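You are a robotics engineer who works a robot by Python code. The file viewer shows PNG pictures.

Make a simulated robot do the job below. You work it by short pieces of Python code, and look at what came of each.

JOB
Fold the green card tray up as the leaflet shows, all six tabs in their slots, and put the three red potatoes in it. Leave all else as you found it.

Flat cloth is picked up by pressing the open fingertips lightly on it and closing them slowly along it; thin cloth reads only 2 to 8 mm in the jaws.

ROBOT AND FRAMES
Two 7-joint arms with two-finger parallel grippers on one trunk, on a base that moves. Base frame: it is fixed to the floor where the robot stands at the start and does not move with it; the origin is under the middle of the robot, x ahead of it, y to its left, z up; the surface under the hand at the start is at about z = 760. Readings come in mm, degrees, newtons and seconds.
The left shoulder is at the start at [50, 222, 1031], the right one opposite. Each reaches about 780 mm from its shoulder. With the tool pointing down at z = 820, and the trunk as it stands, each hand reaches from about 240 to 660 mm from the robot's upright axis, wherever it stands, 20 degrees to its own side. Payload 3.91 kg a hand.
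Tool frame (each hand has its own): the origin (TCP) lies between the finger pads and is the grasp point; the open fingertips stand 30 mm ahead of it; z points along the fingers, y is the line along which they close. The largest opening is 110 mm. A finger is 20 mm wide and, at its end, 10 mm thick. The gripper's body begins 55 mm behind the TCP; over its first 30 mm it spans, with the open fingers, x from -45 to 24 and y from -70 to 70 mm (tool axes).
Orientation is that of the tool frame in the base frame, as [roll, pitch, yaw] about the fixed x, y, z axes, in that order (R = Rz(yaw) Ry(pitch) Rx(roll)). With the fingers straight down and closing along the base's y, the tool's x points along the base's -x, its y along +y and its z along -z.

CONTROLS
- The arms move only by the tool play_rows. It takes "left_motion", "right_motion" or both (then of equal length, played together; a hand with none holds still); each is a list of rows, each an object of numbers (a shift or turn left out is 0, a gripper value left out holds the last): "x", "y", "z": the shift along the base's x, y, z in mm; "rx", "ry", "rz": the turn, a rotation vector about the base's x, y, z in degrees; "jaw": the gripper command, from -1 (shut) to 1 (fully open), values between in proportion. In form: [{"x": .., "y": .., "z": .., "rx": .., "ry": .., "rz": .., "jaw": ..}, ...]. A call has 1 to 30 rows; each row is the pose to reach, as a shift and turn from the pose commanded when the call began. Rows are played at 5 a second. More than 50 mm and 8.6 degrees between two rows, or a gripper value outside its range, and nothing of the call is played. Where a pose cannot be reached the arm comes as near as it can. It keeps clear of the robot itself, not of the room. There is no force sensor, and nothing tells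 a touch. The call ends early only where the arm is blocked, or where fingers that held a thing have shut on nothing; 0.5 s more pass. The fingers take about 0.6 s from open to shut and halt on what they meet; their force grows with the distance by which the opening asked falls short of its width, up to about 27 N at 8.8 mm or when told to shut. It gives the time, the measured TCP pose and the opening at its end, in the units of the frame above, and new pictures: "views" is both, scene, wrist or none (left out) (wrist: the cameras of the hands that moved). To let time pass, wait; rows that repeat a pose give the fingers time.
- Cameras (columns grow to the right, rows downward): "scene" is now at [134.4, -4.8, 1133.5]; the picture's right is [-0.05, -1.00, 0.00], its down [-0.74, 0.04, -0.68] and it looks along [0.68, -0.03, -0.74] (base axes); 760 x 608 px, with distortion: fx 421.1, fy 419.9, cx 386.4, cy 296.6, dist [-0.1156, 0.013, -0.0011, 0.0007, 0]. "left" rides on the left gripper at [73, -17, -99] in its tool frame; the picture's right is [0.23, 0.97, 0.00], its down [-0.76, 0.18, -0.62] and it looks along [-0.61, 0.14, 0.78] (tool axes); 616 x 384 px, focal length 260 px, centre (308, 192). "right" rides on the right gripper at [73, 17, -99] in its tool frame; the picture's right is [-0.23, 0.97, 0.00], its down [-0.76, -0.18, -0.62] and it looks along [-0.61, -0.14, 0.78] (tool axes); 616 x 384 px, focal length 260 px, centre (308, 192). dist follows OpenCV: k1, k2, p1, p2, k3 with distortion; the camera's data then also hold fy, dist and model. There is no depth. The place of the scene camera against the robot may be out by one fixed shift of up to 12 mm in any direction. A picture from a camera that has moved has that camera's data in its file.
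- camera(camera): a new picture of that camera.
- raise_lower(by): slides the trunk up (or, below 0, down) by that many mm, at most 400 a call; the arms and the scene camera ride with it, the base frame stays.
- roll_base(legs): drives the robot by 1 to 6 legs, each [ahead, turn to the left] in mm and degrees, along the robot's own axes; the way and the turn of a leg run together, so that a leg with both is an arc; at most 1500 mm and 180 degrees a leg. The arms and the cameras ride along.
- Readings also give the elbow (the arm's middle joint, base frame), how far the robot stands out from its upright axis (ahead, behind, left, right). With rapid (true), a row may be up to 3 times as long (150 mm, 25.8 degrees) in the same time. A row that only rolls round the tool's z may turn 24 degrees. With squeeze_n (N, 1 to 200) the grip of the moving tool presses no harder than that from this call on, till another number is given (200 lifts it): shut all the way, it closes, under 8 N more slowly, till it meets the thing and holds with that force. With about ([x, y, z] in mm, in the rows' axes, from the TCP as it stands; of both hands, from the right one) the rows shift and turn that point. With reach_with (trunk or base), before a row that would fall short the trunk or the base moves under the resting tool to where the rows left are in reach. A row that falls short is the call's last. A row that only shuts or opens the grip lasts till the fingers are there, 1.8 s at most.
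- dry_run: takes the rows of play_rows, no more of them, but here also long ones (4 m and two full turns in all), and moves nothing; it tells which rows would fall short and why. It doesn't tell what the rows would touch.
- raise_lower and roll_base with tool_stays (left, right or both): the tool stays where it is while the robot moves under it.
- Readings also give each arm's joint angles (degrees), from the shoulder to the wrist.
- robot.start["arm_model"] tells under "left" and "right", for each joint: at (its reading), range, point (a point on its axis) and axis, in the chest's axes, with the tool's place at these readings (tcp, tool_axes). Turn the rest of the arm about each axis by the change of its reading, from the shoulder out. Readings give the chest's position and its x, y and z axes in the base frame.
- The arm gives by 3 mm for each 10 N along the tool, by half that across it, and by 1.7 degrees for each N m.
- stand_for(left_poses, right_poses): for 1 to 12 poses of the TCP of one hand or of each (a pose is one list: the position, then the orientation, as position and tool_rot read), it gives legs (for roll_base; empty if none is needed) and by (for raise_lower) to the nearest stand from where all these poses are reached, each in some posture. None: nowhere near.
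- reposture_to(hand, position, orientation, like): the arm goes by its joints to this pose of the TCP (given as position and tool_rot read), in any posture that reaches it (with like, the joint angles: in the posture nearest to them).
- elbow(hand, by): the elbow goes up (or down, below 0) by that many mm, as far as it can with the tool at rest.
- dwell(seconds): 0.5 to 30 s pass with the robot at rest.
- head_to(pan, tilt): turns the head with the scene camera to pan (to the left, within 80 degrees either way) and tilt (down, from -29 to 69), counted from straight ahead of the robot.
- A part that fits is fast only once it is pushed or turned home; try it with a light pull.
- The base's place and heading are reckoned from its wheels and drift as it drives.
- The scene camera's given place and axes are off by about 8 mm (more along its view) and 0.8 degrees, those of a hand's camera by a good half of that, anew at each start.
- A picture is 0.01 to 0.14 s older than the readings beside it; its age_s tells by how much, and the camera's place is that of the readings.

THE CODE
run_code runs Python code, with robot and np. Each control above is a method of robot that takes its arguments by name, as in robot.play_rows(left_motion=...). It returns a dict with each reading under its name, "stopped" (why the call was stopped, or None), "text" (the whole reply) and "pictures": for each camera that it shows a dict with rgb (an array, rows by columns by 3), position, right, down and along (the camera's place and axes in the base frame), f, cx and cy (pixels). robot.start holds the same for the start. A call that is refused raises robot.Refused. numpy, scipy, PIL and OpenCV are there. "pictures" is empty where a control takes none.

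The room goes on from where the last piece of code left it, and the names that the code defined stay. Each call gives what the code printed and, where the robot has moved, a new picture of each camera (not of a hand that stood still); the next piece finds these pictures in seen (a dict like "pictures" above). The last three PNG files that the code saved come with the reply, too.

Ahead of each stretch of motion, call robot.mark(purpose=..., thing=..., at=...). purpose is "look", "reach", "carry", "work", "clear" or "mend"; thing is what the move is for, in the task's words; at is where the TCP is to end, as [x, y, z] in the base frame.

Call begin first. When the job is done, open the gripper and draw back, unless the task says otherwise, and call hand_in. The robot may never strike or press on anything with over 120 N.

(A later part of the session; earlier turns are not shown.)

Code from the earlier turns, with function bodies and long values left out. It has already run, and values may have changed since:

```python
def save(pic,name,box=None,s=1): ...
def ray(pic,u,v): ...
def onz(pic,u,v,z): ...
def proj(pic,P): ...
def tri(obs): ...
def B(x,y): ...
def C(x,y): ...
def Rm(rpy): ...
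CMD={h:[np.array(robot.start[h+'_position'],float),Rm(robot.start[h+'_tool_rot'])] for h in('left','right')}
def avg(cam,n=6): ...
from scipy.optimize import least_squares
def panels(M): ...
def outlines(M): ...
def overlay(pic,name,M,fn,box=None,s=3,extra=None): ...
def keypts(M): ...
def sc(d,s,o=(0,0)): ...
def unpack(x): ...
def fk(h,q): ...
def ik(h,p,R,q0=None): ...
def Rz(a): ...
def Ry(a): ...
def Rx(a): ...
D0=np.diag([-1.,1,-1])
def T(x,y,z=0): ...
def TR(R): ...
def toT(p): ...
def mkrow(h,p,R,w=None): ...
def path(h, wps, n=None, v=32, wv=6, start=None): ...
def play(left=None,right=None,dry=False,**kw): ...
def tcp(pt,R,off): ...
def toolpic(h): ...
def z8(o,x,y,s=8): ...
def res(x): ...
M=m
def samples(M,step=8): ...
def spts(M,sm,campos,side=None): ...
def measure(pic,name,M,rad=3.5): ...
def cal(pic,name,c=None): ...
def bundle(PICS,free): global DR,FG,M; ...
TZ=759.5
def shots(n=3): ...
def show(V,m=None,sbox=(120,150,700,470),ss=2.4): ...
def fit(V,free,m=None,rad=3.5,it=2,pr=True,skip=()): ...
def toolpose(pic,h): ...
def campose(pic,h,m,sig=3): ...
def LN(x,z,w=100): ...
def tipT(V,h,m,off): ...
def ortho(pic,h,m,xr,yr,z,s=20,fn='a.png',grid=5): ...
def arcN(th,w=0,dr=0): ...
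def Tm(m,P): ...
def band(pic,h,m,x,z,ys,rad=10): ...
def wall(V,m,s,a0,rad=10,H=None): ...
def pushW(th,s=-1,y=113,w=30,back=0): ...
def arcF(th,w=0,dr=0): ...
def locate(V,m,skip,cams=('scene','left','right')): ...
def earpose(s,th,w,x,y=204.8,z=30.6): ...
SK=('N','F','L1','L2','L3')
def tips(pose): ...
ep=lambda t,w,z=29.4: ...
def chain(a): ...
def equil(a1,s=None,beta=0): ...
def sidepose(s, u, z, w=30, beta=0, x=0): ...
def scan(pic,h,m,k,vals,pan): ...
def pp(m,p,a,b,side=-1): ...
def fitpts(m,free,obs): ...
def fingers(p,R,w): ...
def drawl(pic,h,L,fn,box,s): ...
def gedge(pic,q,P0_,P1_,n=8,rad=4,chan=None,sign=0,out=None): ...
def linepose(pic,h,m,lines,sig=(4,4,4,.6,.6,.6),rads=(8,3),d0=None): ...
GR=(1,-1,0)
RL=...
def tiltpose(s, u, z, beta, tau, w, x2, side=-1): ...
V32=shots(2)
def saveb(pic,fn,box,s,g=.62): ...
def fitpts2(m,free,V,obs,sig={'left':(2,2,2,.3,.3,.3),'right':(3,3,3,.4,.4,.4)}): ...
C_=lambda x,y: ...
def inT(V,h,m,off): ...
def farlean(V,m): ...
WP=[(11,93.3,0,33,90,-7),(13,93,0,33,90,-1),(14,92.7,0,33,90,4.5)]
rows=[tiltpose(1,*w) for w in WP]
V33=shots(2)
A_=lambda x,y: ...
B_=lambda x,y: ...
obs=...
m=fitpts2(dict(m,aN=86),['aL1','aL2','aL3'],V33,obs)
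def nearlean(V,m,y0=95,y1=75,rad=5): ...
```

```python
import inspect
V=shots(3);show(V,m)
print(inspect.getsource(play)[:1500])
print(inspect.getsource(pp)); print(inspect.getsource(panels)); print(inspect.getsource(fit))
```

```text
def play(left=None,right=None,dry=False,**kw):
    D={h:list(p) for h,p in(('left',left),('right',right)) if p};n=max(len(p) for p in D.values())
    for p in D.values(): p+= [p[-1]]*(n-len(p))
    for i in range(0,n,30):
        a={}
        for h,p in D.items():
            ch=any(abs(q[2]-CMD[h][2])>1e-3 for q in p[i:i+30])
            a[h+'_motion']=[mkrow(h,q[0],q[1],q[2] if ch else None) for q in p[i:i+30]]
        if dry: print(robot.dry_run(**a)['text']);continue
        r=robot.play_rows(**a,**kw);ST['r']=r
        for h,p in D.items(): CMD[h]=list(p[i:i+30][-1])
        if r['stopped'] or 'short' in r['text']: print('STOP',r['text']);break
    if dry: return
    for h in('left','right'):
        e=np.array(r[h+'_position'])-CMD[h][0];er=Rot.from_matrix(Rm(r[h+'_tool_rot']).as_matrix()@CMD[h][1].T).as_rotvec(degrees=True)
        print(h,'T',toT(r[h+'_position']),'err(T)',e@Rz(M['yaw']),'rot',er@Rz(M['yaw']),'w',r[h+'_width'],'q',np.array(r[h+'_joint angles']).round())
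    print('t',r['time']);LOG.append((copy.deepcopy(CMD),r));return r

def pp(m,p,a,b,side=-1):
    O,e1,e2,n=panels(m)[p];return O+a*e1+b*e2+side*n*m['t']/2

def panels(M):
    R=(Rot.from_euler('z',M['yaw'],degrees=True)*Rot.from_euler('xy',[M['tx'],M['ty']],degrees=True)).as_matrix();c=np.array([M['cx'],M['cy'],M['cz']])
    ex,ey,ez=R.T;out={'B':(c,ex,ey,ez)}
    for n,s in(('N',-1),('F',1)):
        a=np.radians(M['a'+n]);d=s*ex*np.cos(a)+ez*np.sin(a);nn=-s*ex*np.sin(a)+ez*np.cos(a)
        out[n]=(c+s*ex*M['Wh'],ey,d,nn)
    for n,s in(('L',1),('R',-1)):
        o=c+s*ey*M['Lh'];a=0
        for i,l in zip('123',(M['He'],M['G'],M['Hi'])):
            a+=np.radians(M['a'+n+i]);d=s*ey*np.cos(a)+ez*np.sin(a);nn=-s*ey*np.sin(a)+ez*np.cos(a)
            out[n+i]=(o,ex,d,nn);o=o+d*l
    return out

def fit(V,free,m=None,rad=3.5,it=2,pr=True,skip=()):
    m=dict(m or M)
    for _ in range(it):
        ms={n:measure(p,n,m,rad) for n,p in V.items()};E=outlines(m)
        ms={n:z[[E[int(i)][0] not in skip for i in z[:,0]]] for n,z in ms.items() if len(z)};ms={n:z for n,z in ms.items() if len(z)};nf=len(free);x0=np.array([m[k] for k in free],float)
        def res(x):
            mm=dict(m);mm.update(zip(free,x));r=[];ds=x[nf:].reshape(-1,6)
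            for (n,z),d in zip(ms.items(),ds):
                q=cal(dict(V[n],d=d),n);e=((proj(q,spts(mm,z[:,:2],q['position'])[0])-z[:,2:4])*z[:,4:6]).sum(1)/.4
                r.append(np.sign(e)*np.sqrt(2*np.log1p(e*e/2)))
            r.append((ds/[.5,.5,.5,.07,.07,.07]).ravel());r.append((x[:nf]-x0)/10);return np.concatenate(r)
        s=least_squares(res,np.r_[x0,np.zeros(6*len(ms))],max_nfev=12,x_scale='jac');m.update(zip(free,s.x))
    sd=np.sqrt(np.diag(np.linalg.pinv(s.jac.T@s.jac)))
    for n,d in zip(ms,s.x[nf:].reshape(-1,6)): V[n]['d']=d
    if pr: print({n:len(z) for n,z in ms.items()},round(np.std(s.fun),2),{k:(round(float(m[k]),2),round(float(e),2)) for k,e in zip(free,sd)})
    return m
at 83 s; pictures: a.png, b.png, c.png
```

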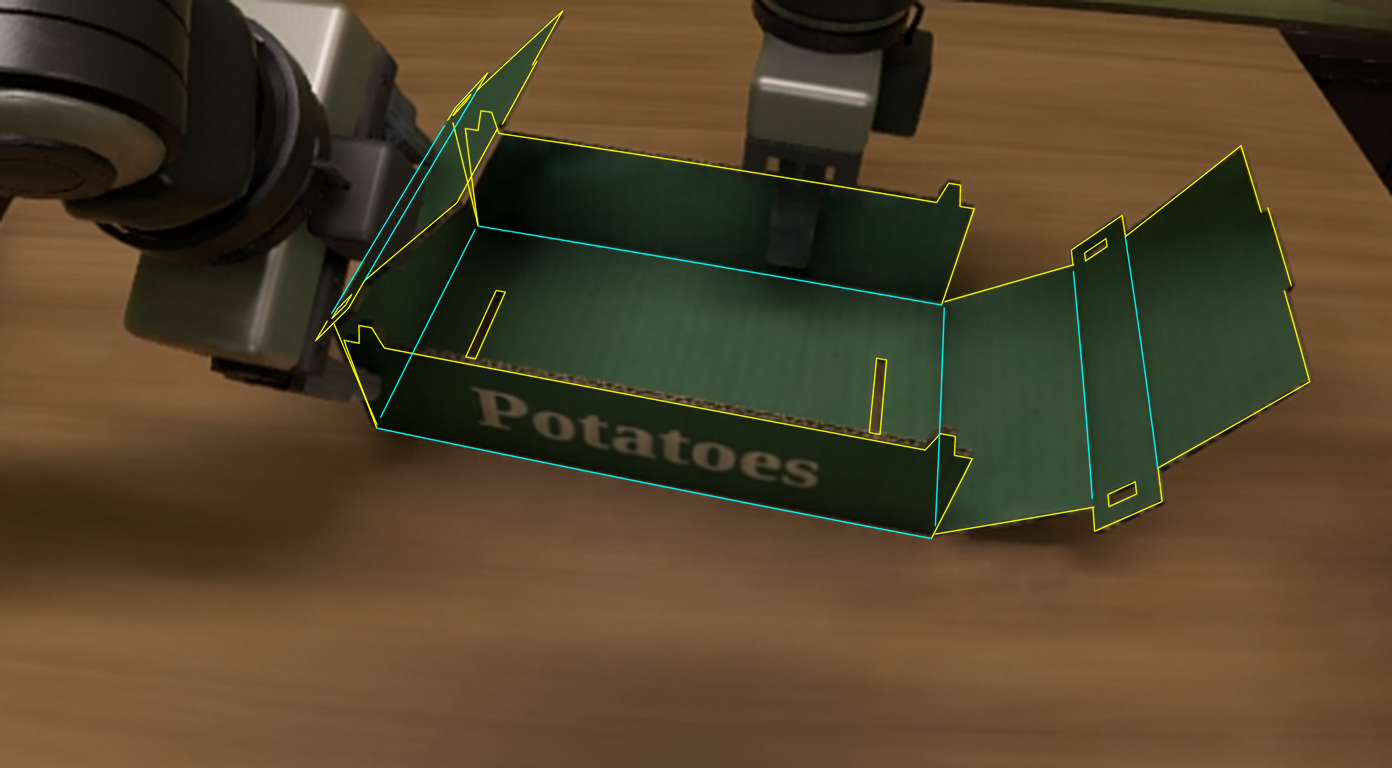

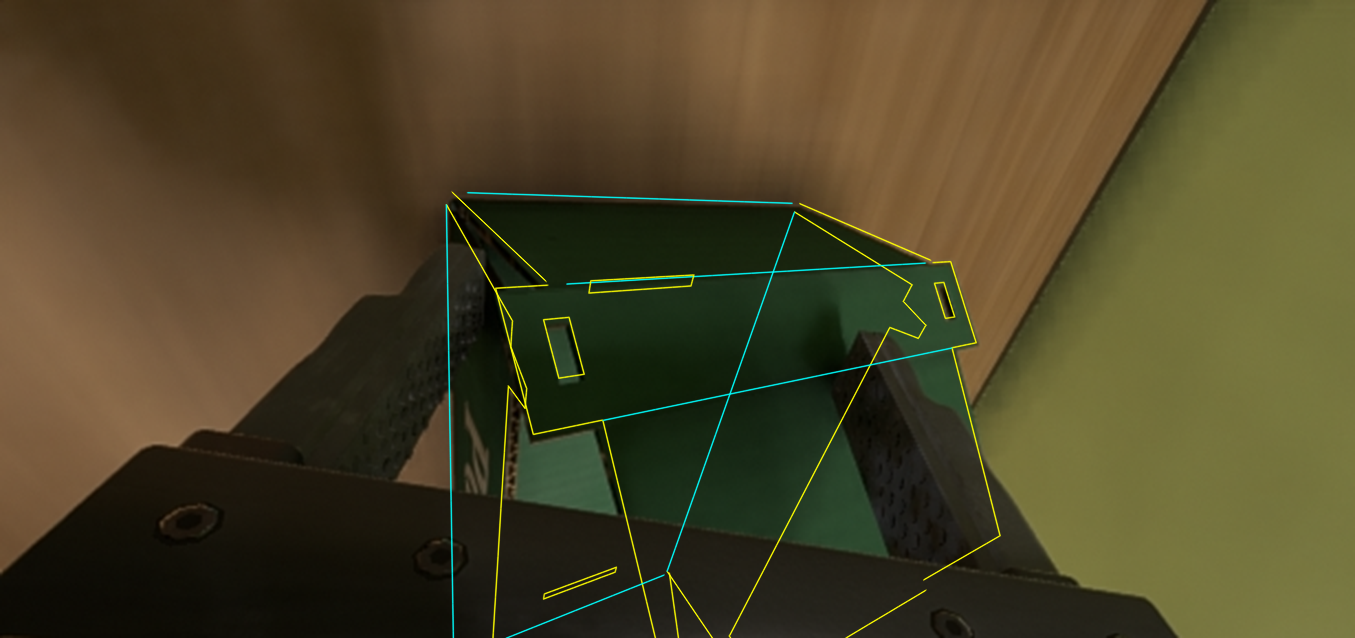

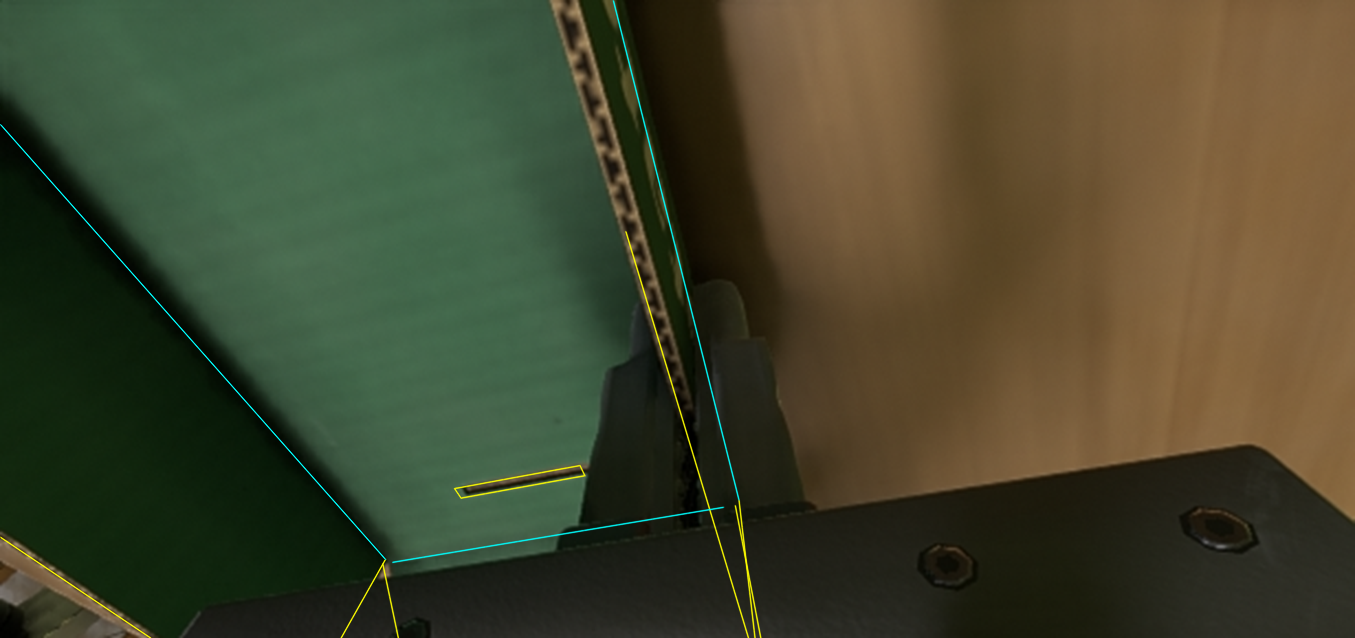

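```python
g=tiltpose(1,20.5,92.7,0,33,90,8.5)
robot.mark(purpose='work',thing='green card tray: near long wall and left end wall upright',at=g[0].tolist())
play(path('left',[g],3))
V=shots(3)
m=locate(V,dict(m,aL1=90,aL2=40,aN=90),SK)
m=fit(V,['aL1','aL2','aL3'],m,rad=6,skip=('N','F'))
nearlean(V,m);print(wall(V,m,-1,89));farlean(V,m)
show(V,m)
```

```text
left T [-46.4 114.5  93.8] err(T) [-0.8 -0.   0.4] rot [-0.  -0.2 -0.2] w 90.6 q [ 83.  50. -86. 132.  54. -83. -14.]
right T [ 72.  -42.6  49. ] err(T) [ 1.9 -0.5  3.5] rot [ 0.1 -0.2  0.2] w 2.7 q [  92.    9. -100.   66.  -85.   82.  -26.]
t 83.7
{'scene': 75, 'right': 6} 0.76 {'cx': (606.16, 0.6), 'cy': (-63.84, 0.56), 'yaw': (-17.01, 0.11)}
{'scene': 95, 'left': 23, 'right': 7} 0.99 {'aL1': (89.07, 0.26), 'aL2': (42.7, 0.72), 'aL3': (4.54, 0.77)}
near wall top edges x [-72.6, -69.79, -69.84, -66.19] centre -69.6
scene 11 angle 90.74 res 0.05
{'scene': np.float64(90.74323862258609)}
far wall top edges x [69.51, 69.58, 69.64, 70.79, 70.81, 72.66] centre 70.5
at 84 s; pictures: scene, left, a.png, b.png, c.png
```

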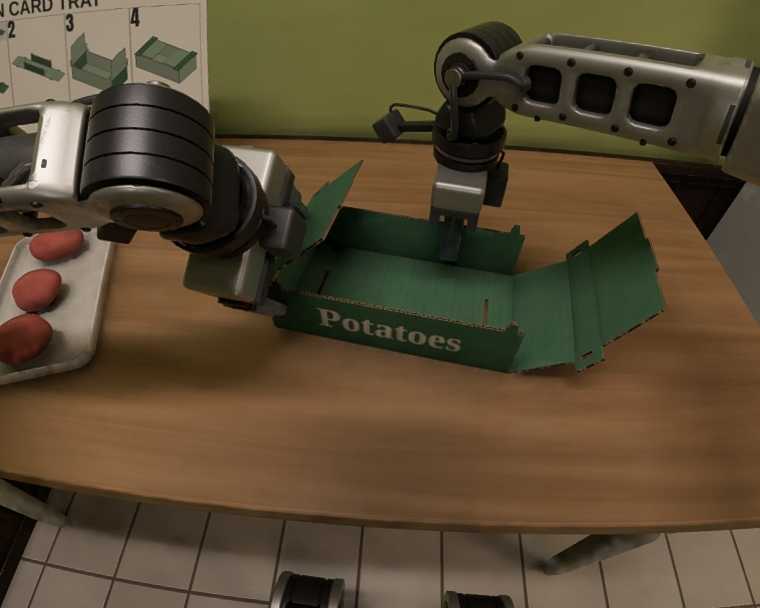

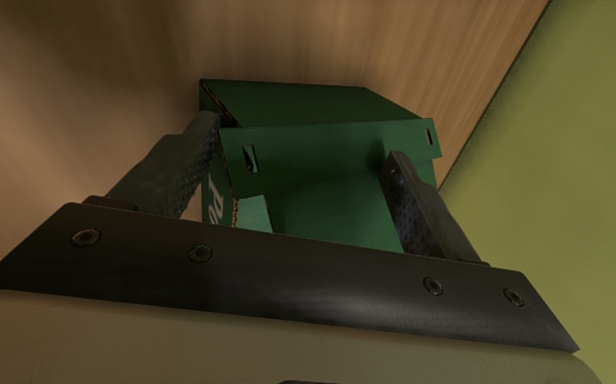

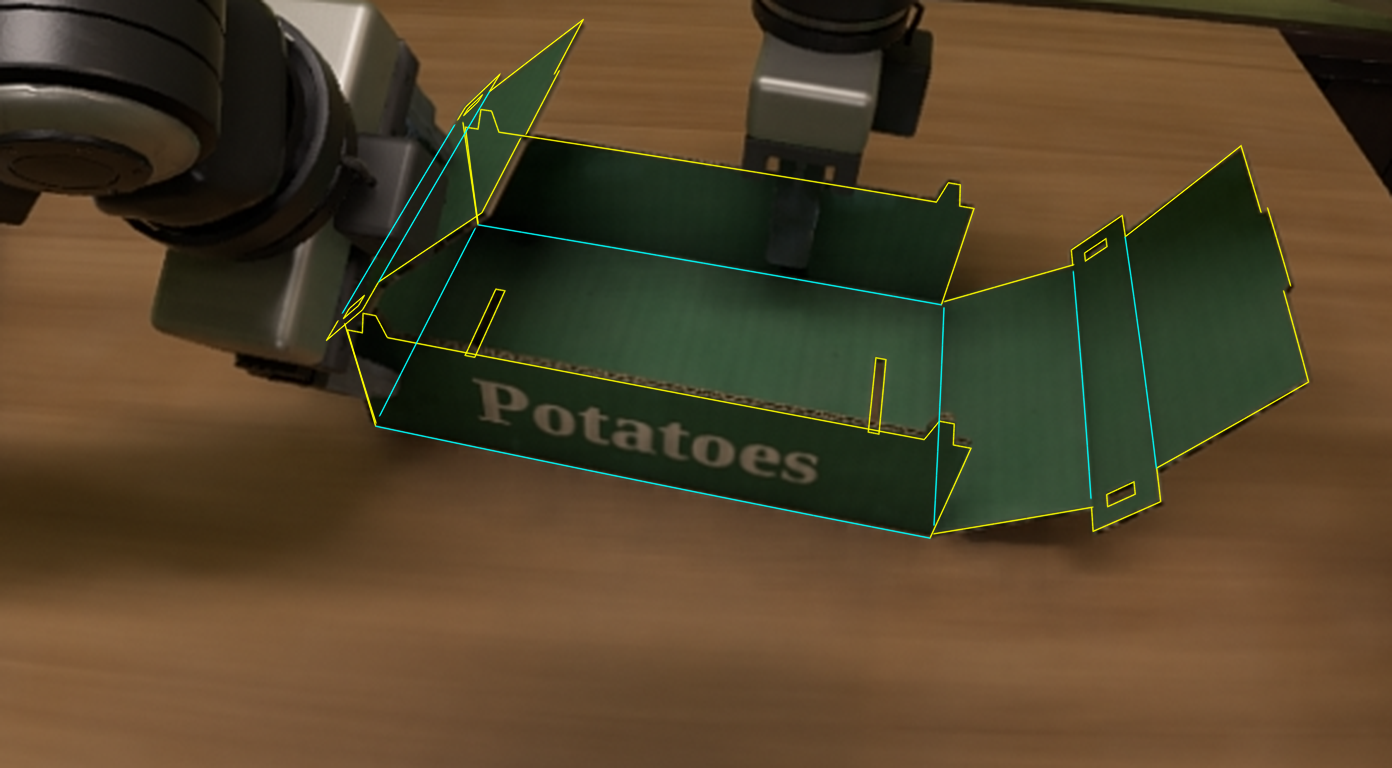

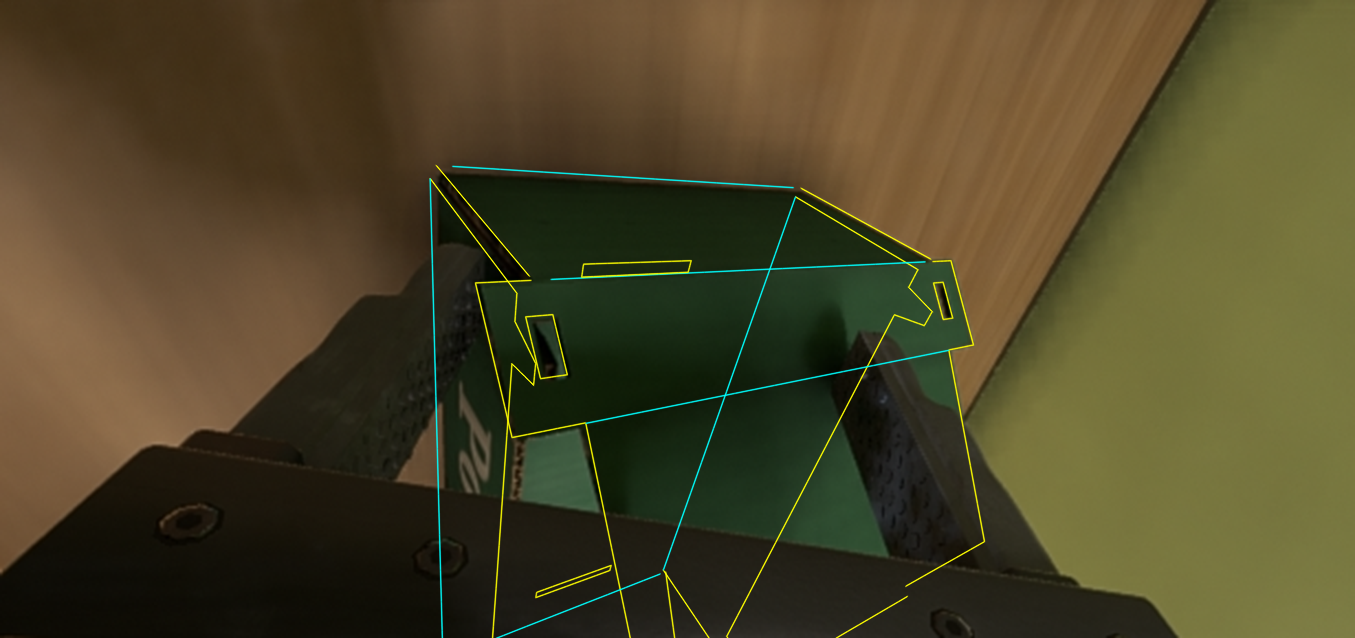

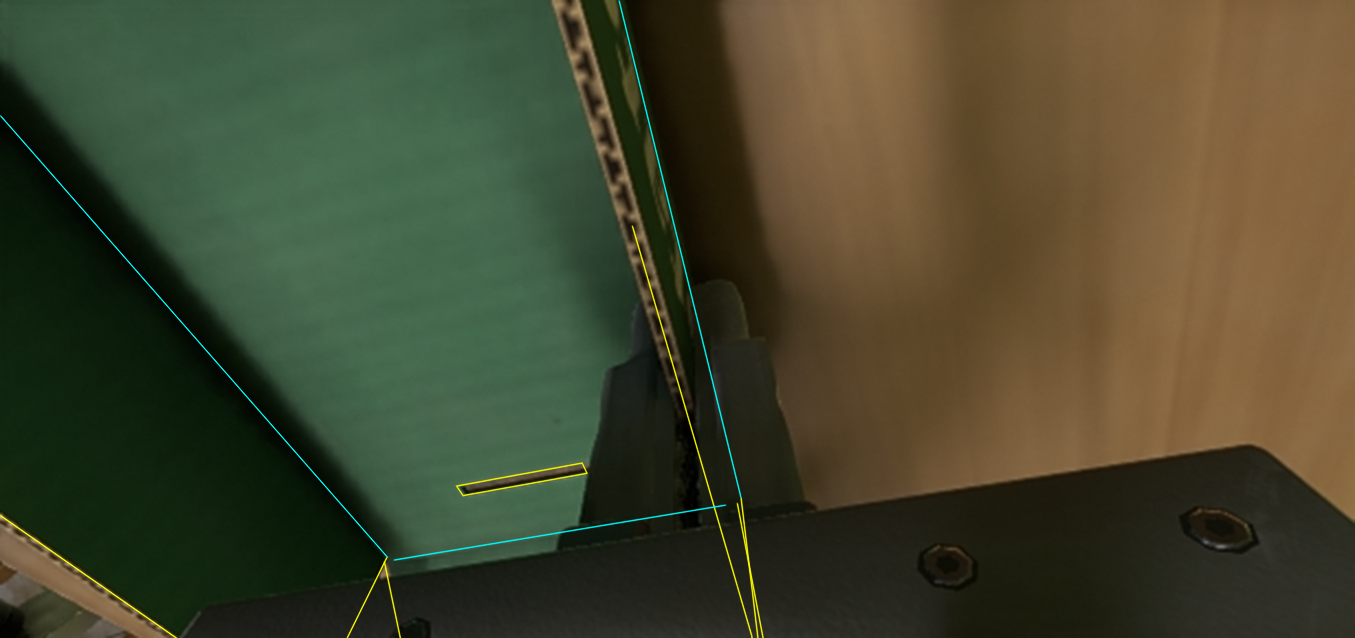

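```python
L8=avg('left',8)
saveb(L8,'a.png',(200,110,300,210),10,.5);saveb(L8,'b.png',(400,105,460,165),16,.5)
S8=avg('scene',8);saveb(S8,'c.png',(240,150,400,340),6,.5)
```

```text
at 84 s; pictures: a.png, b.png, c.png
```

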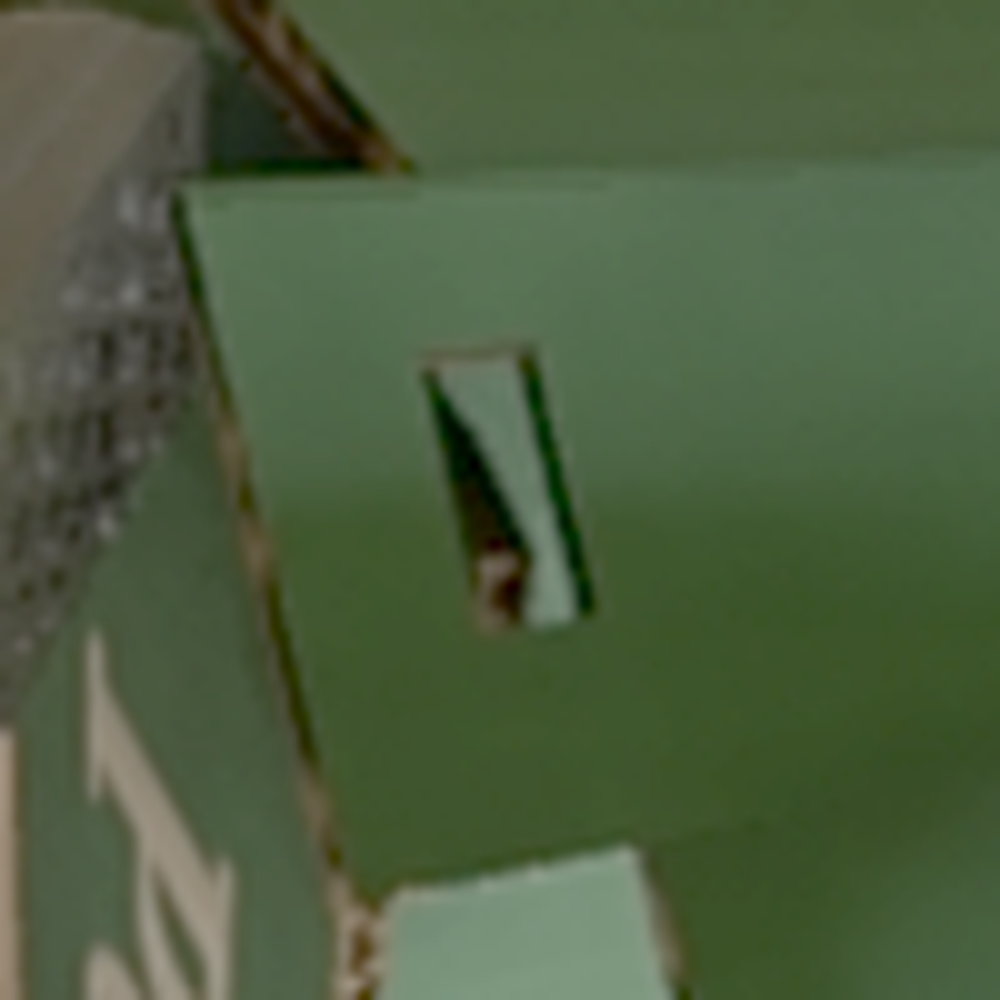

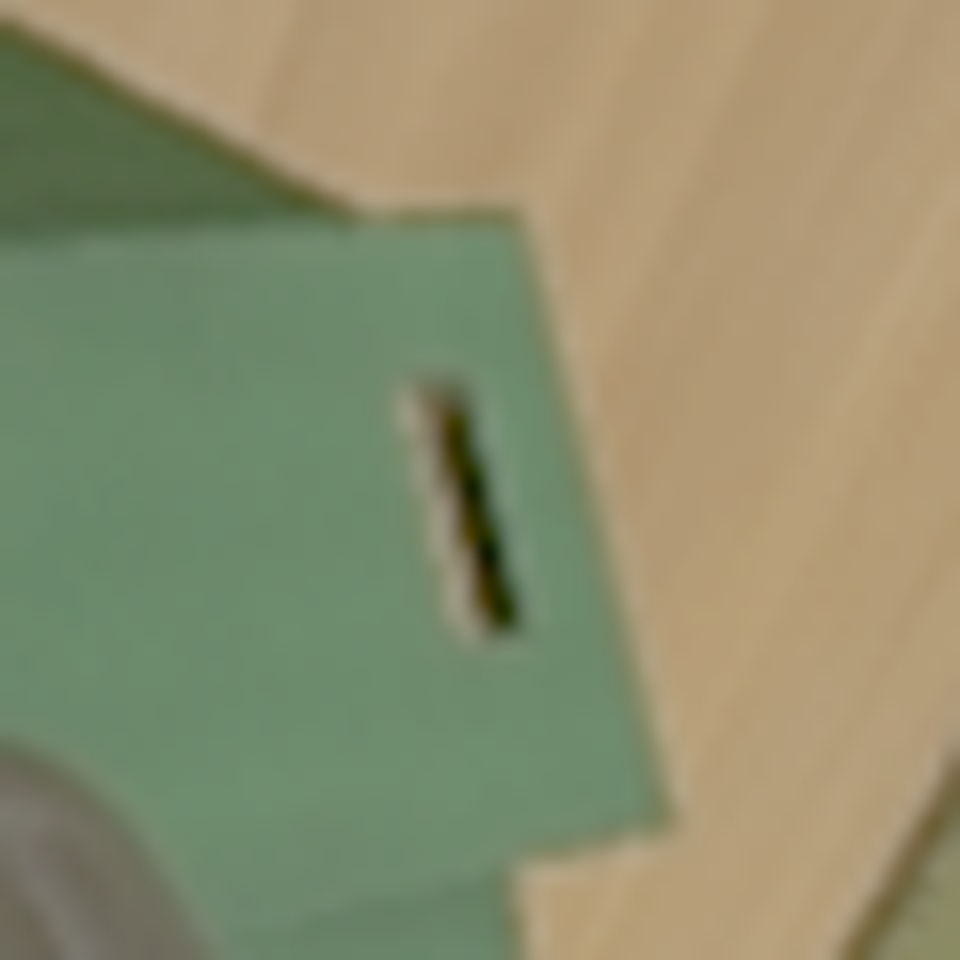

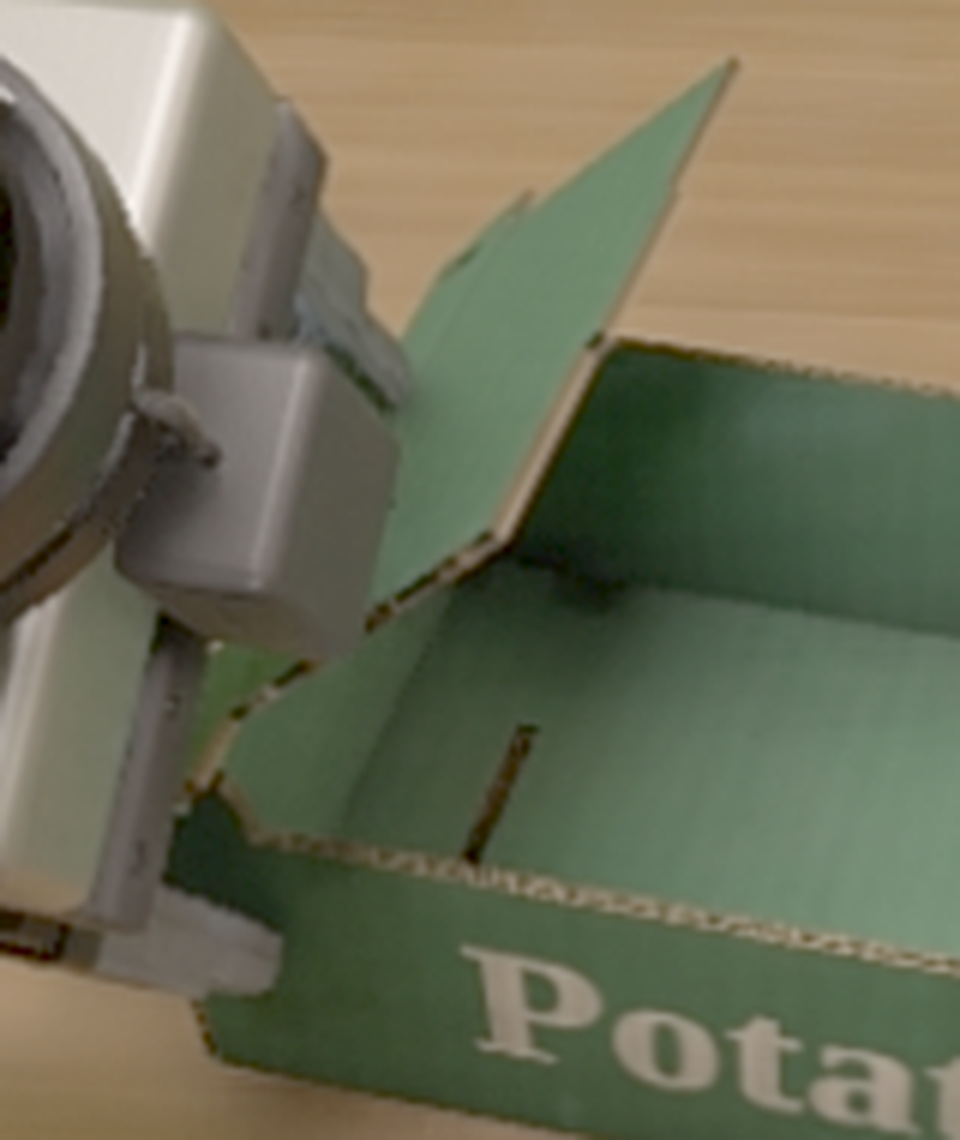

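```python
wp=[tiltpose(1,24,90.8,0,33,90,8.5),tiltpose(1,27.2,88.4,0,33,90,8.5),tiltpose(1,29.8,85.6,0,33,90,8.5)]
robot.mark(purpose='work',thing='green card tray: left ledge down over its two tabs',at=wp[-1][0].tolist())
play(path('left',wp,4))
V=shots(3)
m=locate(V,dict(m,aL1=90,aL2=58,aN=90),SK)
m=fit(V,['aL1','aL2','aL3'],m,rad=8,it=3,skip=('N','F'))
nearlean(V,m);print(wall(V,m,-1,89));farlean(V,m)
overlay(V['scene'],'scene',m,'a.png',(120,150,700,470),2.4);saveb(V['left'],'b.png',(170,50,470,260),4.5,.5)
```

```text
left T [-45.9 105.5  87.7] err(T) [-0.3  0.3  1.4] rot [-0.1 -0.4 -0.2] w 90.6 q [ 82.  48. -87. 131.  52. -84. -12.]
right T [ 72.1 -42.6  49. ] err(T) [ 2.  -0.5  3.5] rot [-0.  -0.2  0.1] w 2.6 q [  92.    9. -100.   66.  -85.   82.  -26.]
t 84.8
{'scene': 74, 'right': 5} 0.77 {'cx': (606.45, 0.61), 'cy': (-63.69, 0.56), 'yaw': (-17.24, 0.11)}
{'scene': 91, 'left': 25, 'right': 6} 0.98 {'aL1': (90.17, 0.21), 'aL2': (57.05, 0.69), 'aL3': (5.49, 0.77)}
near wall top edges x [-70.6, -70.29, -66.47, -67.18] centre -68.63
scene 11 angle 91.03 res 0.05
{'scene': np.float64(91.02646676690325)}
far wall top edges x [69.57, 69.68, 69.75, 71.45, 71.54, 71.62] centre 70.6
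at 85 s; pictures: scene, left, a.png, b.png
```

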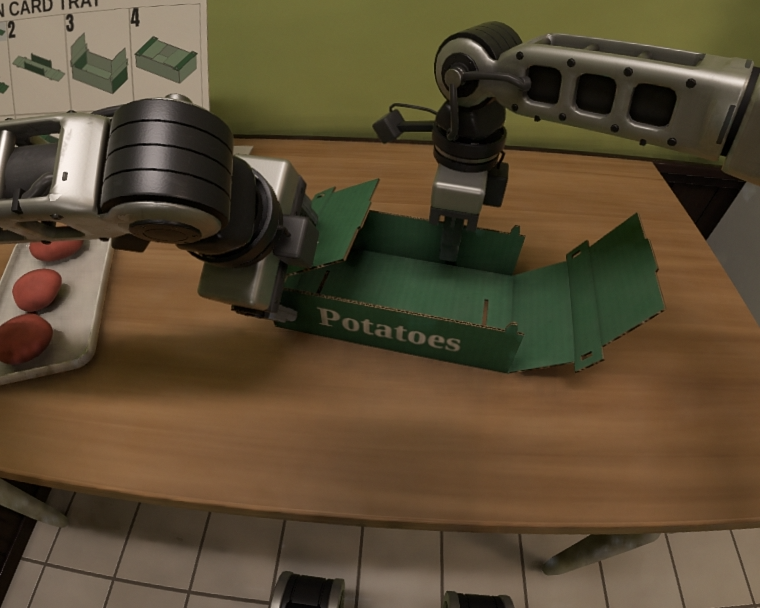

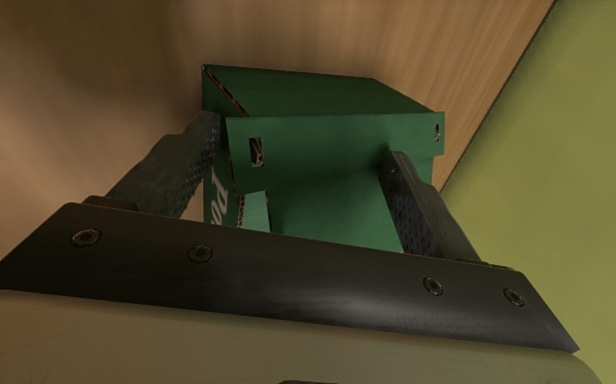

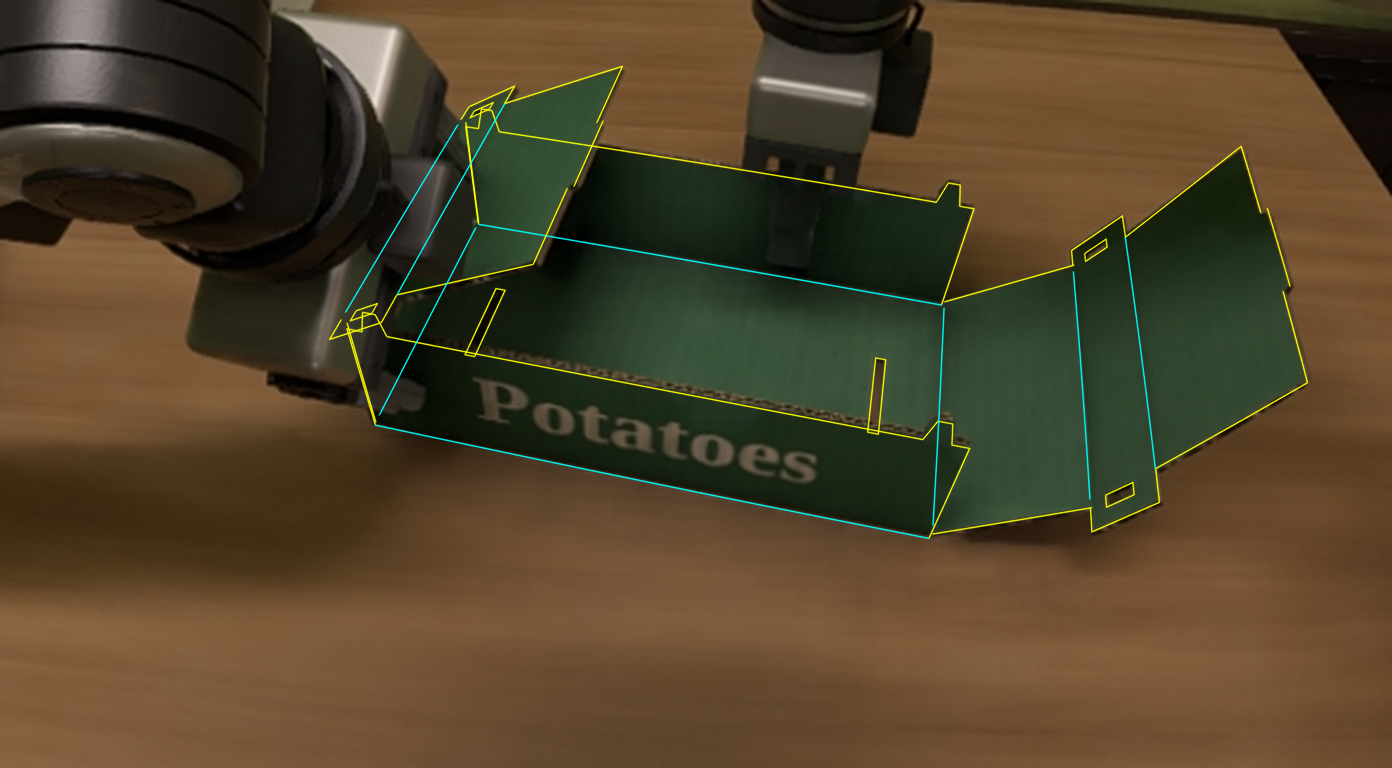

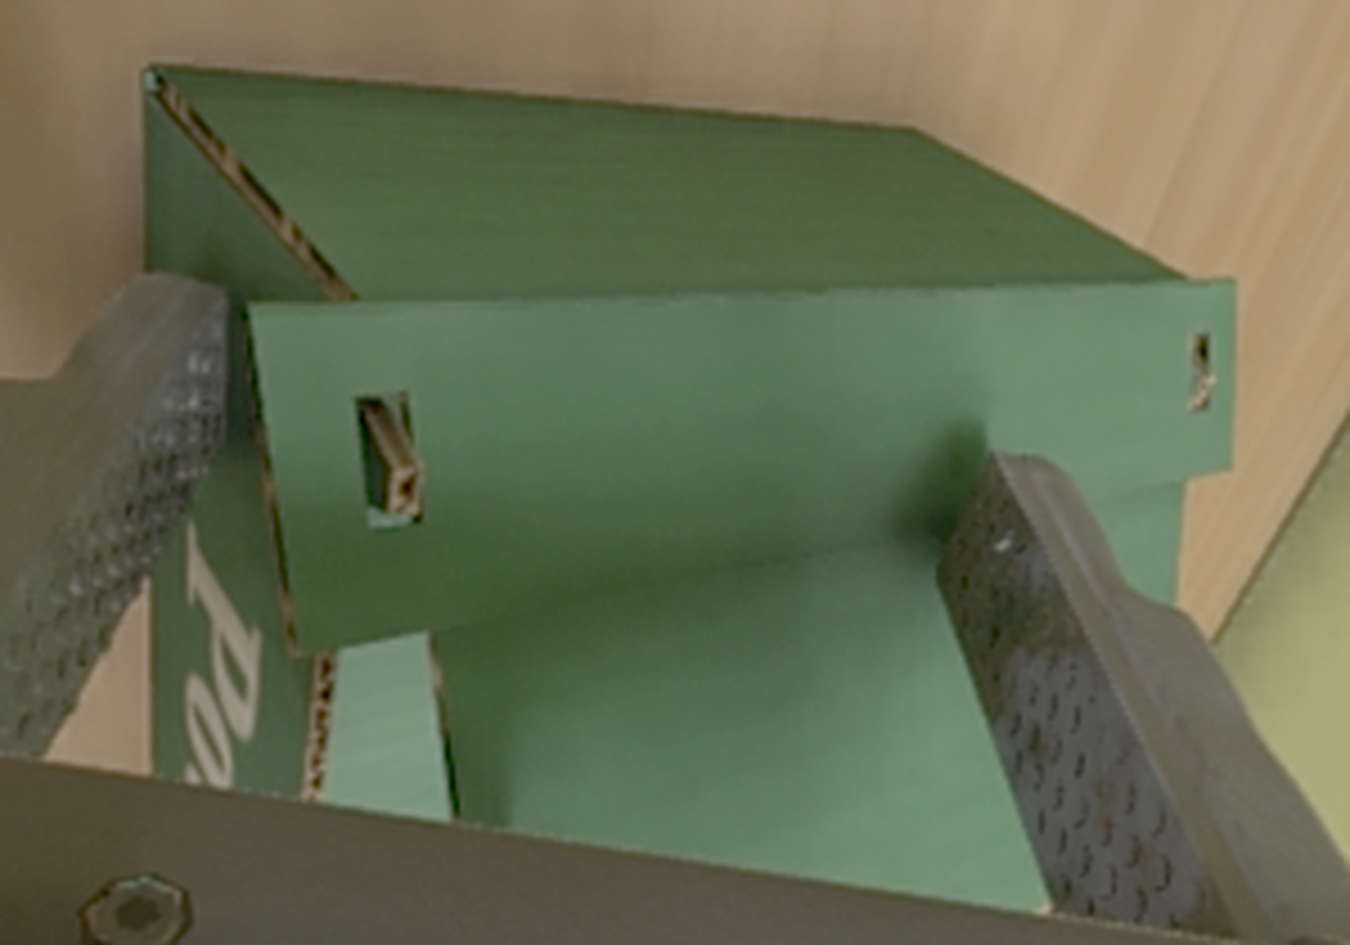

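```python
wp=[tiltpose(1,33,79.5,0,30,90,8.3),tiltpose(1,34.5,73,0,27,90,8.1),tiltpose(1,34.6,65,0,24,90,8.0)]
# keep the upper finger on its track while the jaws narrow
rows=[]
for (u,z,tau,w,x2) in [(31.5,82.8,31.5,90,8.4),(33.2,78.5,29,90,8.3),(34.3,73.5,26.5,86.5,8.2),(34.6,68.5,24.5,83.2,8.1),(34.6,65,24,83.2,8.0),(34.6,63.5,24,83.2,8.0)]:
    rows.append(tiltpose(1,u,z,0,tau,w,x2))
play(rows,dry=True)
robot.mark(purpose='work',thing='green card tray: left ledge pressed flat over its tabs',at=rows[-1][0].tolist())
play(rows)
V=shots(3)
m=locate(V,dict(m,aL1=90,aL2=89,aN=90),SK)
m=fit(V,['aL1','aL2','aL3'],m,rad=8,it=3,skip=('N','F'))
nearlean(V,m);print(wall(V,m,-1,89));farlean(V,m)
overlay(V['scene'],'scene',m,'a.png',(120,150,700,470),2.4);saveb(V['left'],'b.png',(170,50,470,260),4.5,.5)
```

```text
every row is in reach
left T [-43.3 100.1  78.2] err(T) [-1.  -0.3  4.2] rot [ 0.1 -0.9  0. ] w 83.5 q [ 82.  45. -86. 125.  61. -85. -16.]
right T [ 72.  -42.6  49. ] err(T) [ 1.9 -0.5  3.5] rot [-0.  -0.2  0.1] w 2.6 q [  92.    9. -100.   66.  -85.   82.  -26.]
t 86.3
{'scene': 68, 'right': 4} 0.73 {'cx': (606.5, 0.62), 'cy': (-63.6, 0.57), 'yaw': (-17.29, 0.11)}
code13:28: RuntimeWarning: invalid value encountered in scalar divide
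  if (co[0]-co[1])/(co[1]+co[0])<.08: continue
{'scene': 82, 'left': 26, 'right': 5} 1.03 {'aL1': (90.76, 0.31), 'aL2': (88.89, 0.71), 'aL3': (4.19, 1.02)}
near wall top edges x [-71.64, -71.7, -68.51, -68.45] centre -70.08
scene 11 angle 90.01 res 0.17
{'scene': np.float64(90.01012656201756)}
far wall top edges x [69.55, 69.65, 69.75, 71.43, 71.52, 71.56] centre 70.58
at 86 s; pictures: scene, left, a.png, b.png
```

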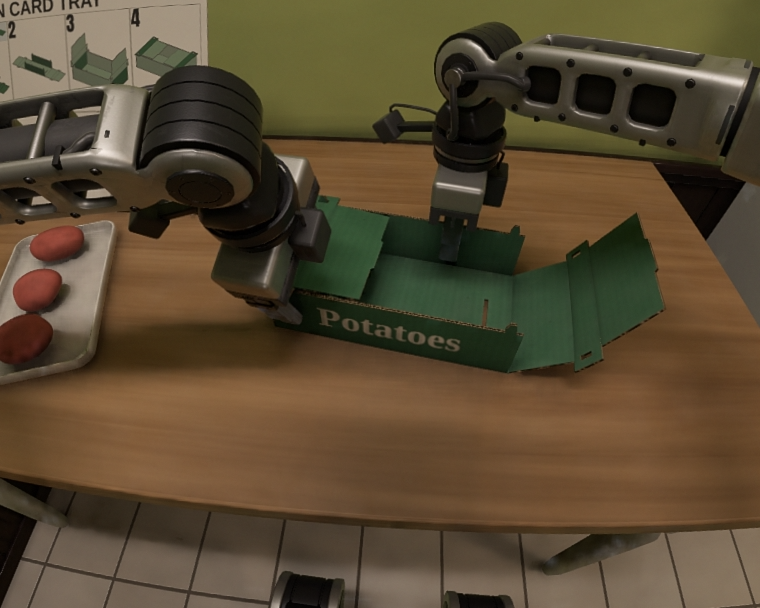

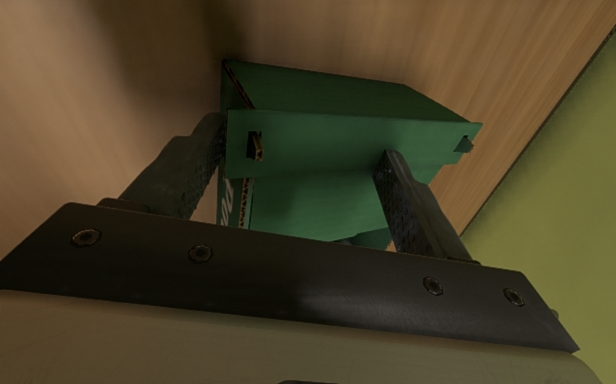

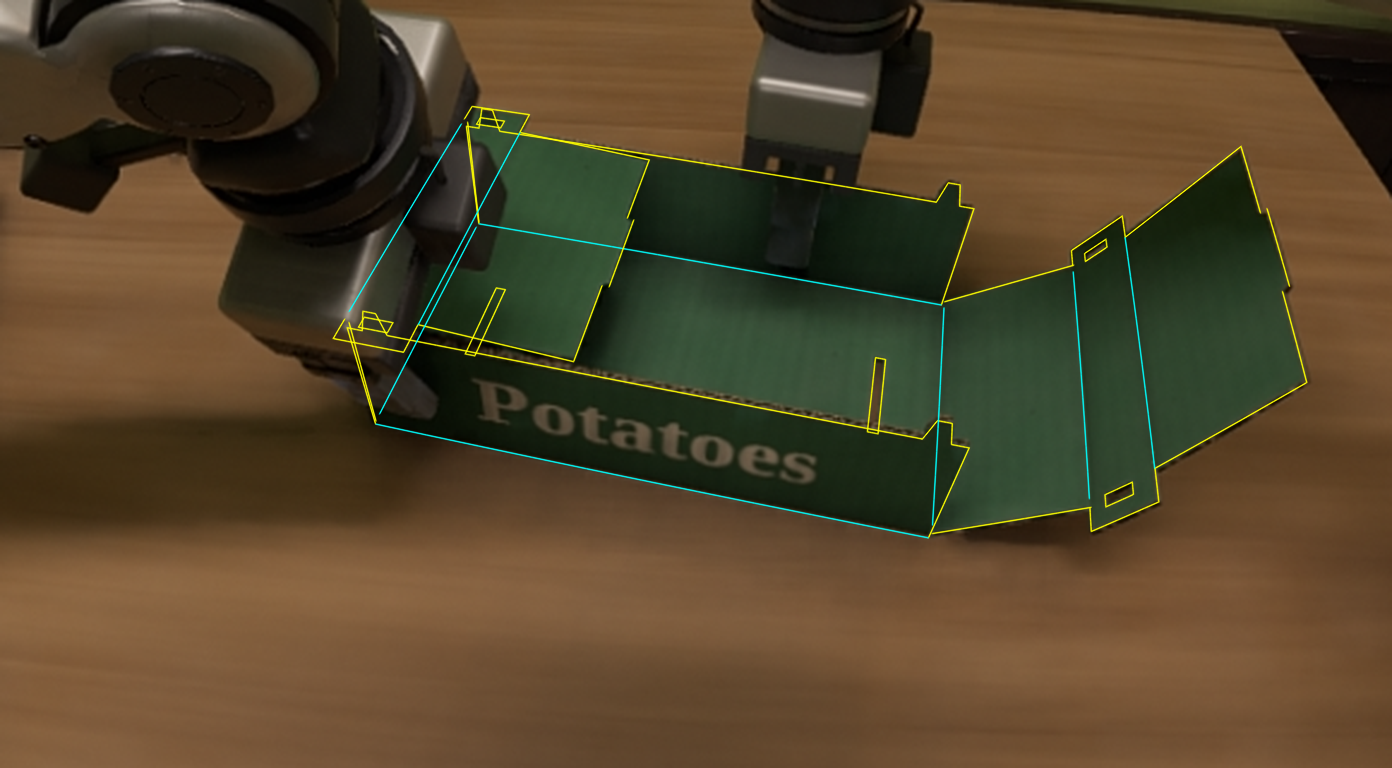

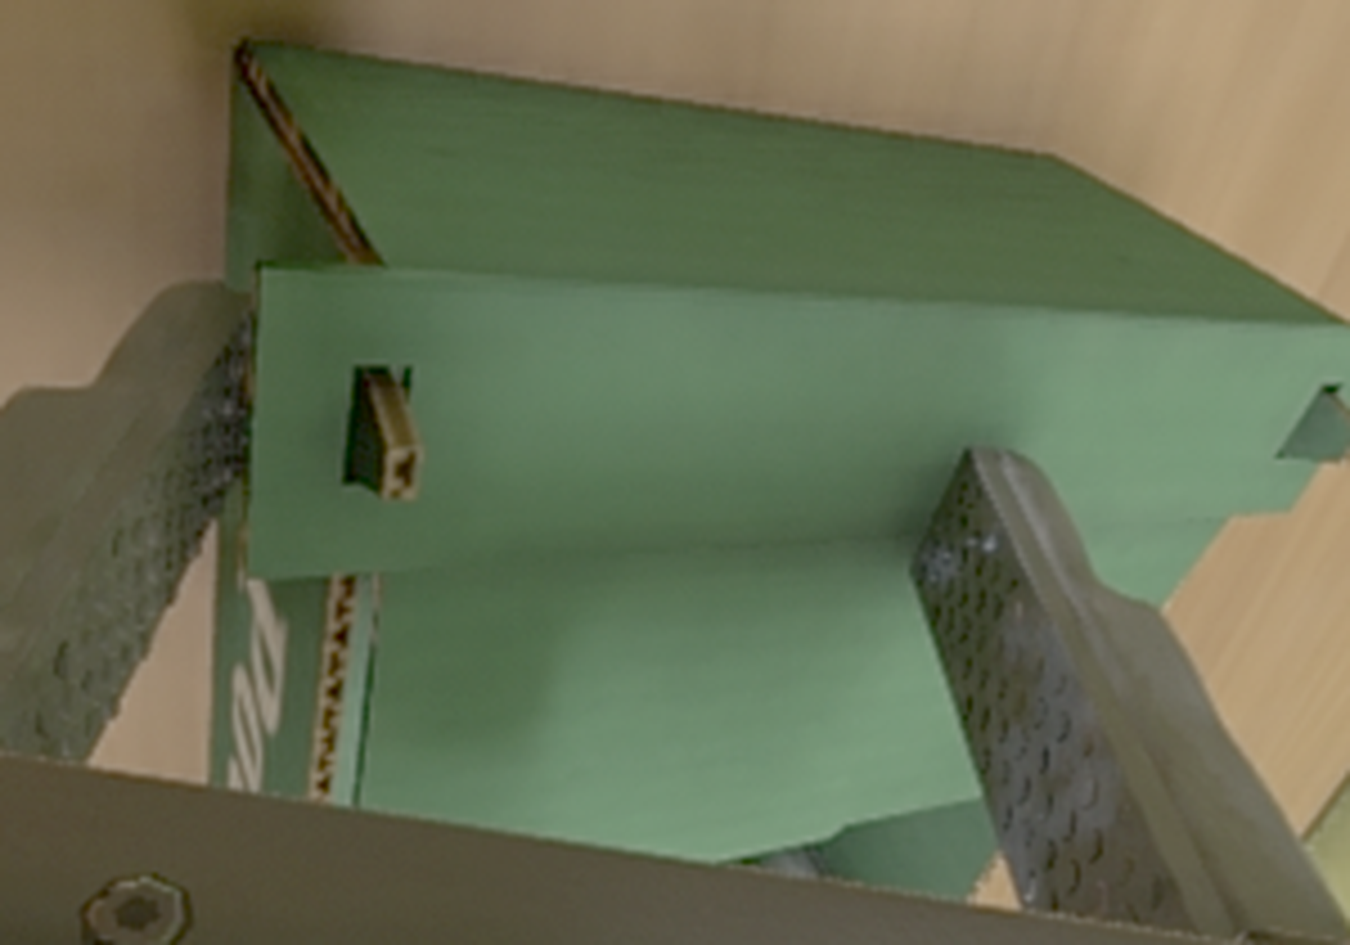

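```python
Mold=dict(M)
for k in('cx','cy','yaw'): M[k]=m[k]
print([ (j['range']) for j in robot.start['arm_model']['right']['joints']] if 'joints' in robot.start['arm_model']['right'] else robot.start['arm_model']['right'])
for tau,side,x2 in((33,1,-4),(25,1,-28),(18,1,-33),(0,1,-10)):
    wp=[(T(70,-43,125),TR(Rz(-90)@D0),30),sidepose(-1,-112,150,30),sidepose(-1,-108,92,30),sidepose(-1,-10,101,30),tiltpose(-1,20,93,0,tau,90,x2,side),tiltpose(-1,34,66,0,tau,90,x2,side)]
    print(tau);play(None,wp,dry=True)
print(inT(V,'left',m,(-10,83.5/2,30)),inT(V,'left',m,(-10,-83.5/2,30)))
```

```text
{'at': [83.3, 49.29, -58.1, 120.8, -79.51, 115.16, -107.38], 'range': [[-66.0, 170.0], [-23.0, 147.0], [-147.0, 147.0], [2.0, 144.0], [-164.0, 164.0], [-115.0, 115.0], [-172.0, 172.0]], 'point': [[50.0, -157.8, 0.0], [50.0, -222.2, 0.0], [107.8, -289.9, -6.8], [256.8, -436.8, -13.7], [300.0, -364.5, 28.8], [352.9, -195.3, 112.1], [352.9, -195.3, 57.1]], 'axis': [[0.0, -1.0, 0.0], [-0.1167, 0.0, -0.9932], [0.6478, -0.758, -0.0761], [-0.2987, -0.3447, 0.8899], [0.2702, 0.8638, 0.4252], [-0.9544, 0.2986, -0.0001], [0.0001, 0.0, -1.0]], 'slides': [False, False, False, False, False, False, False], 'tcp': [352.9, -195.3, -77.9], 'tool_axes': [[-1.0, -0.0002, -0.0001], [-0.0002, 1.0, 0.0], [0.0001, 0.0, -1.0]]}
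33
every row is in reach
25
every row is in reach
18
every row is in reach
0
every row is in reach
[ 3.1 89.2 68.2] [-72.7  88.   33.1]
at 86 s; pictures: scene
```

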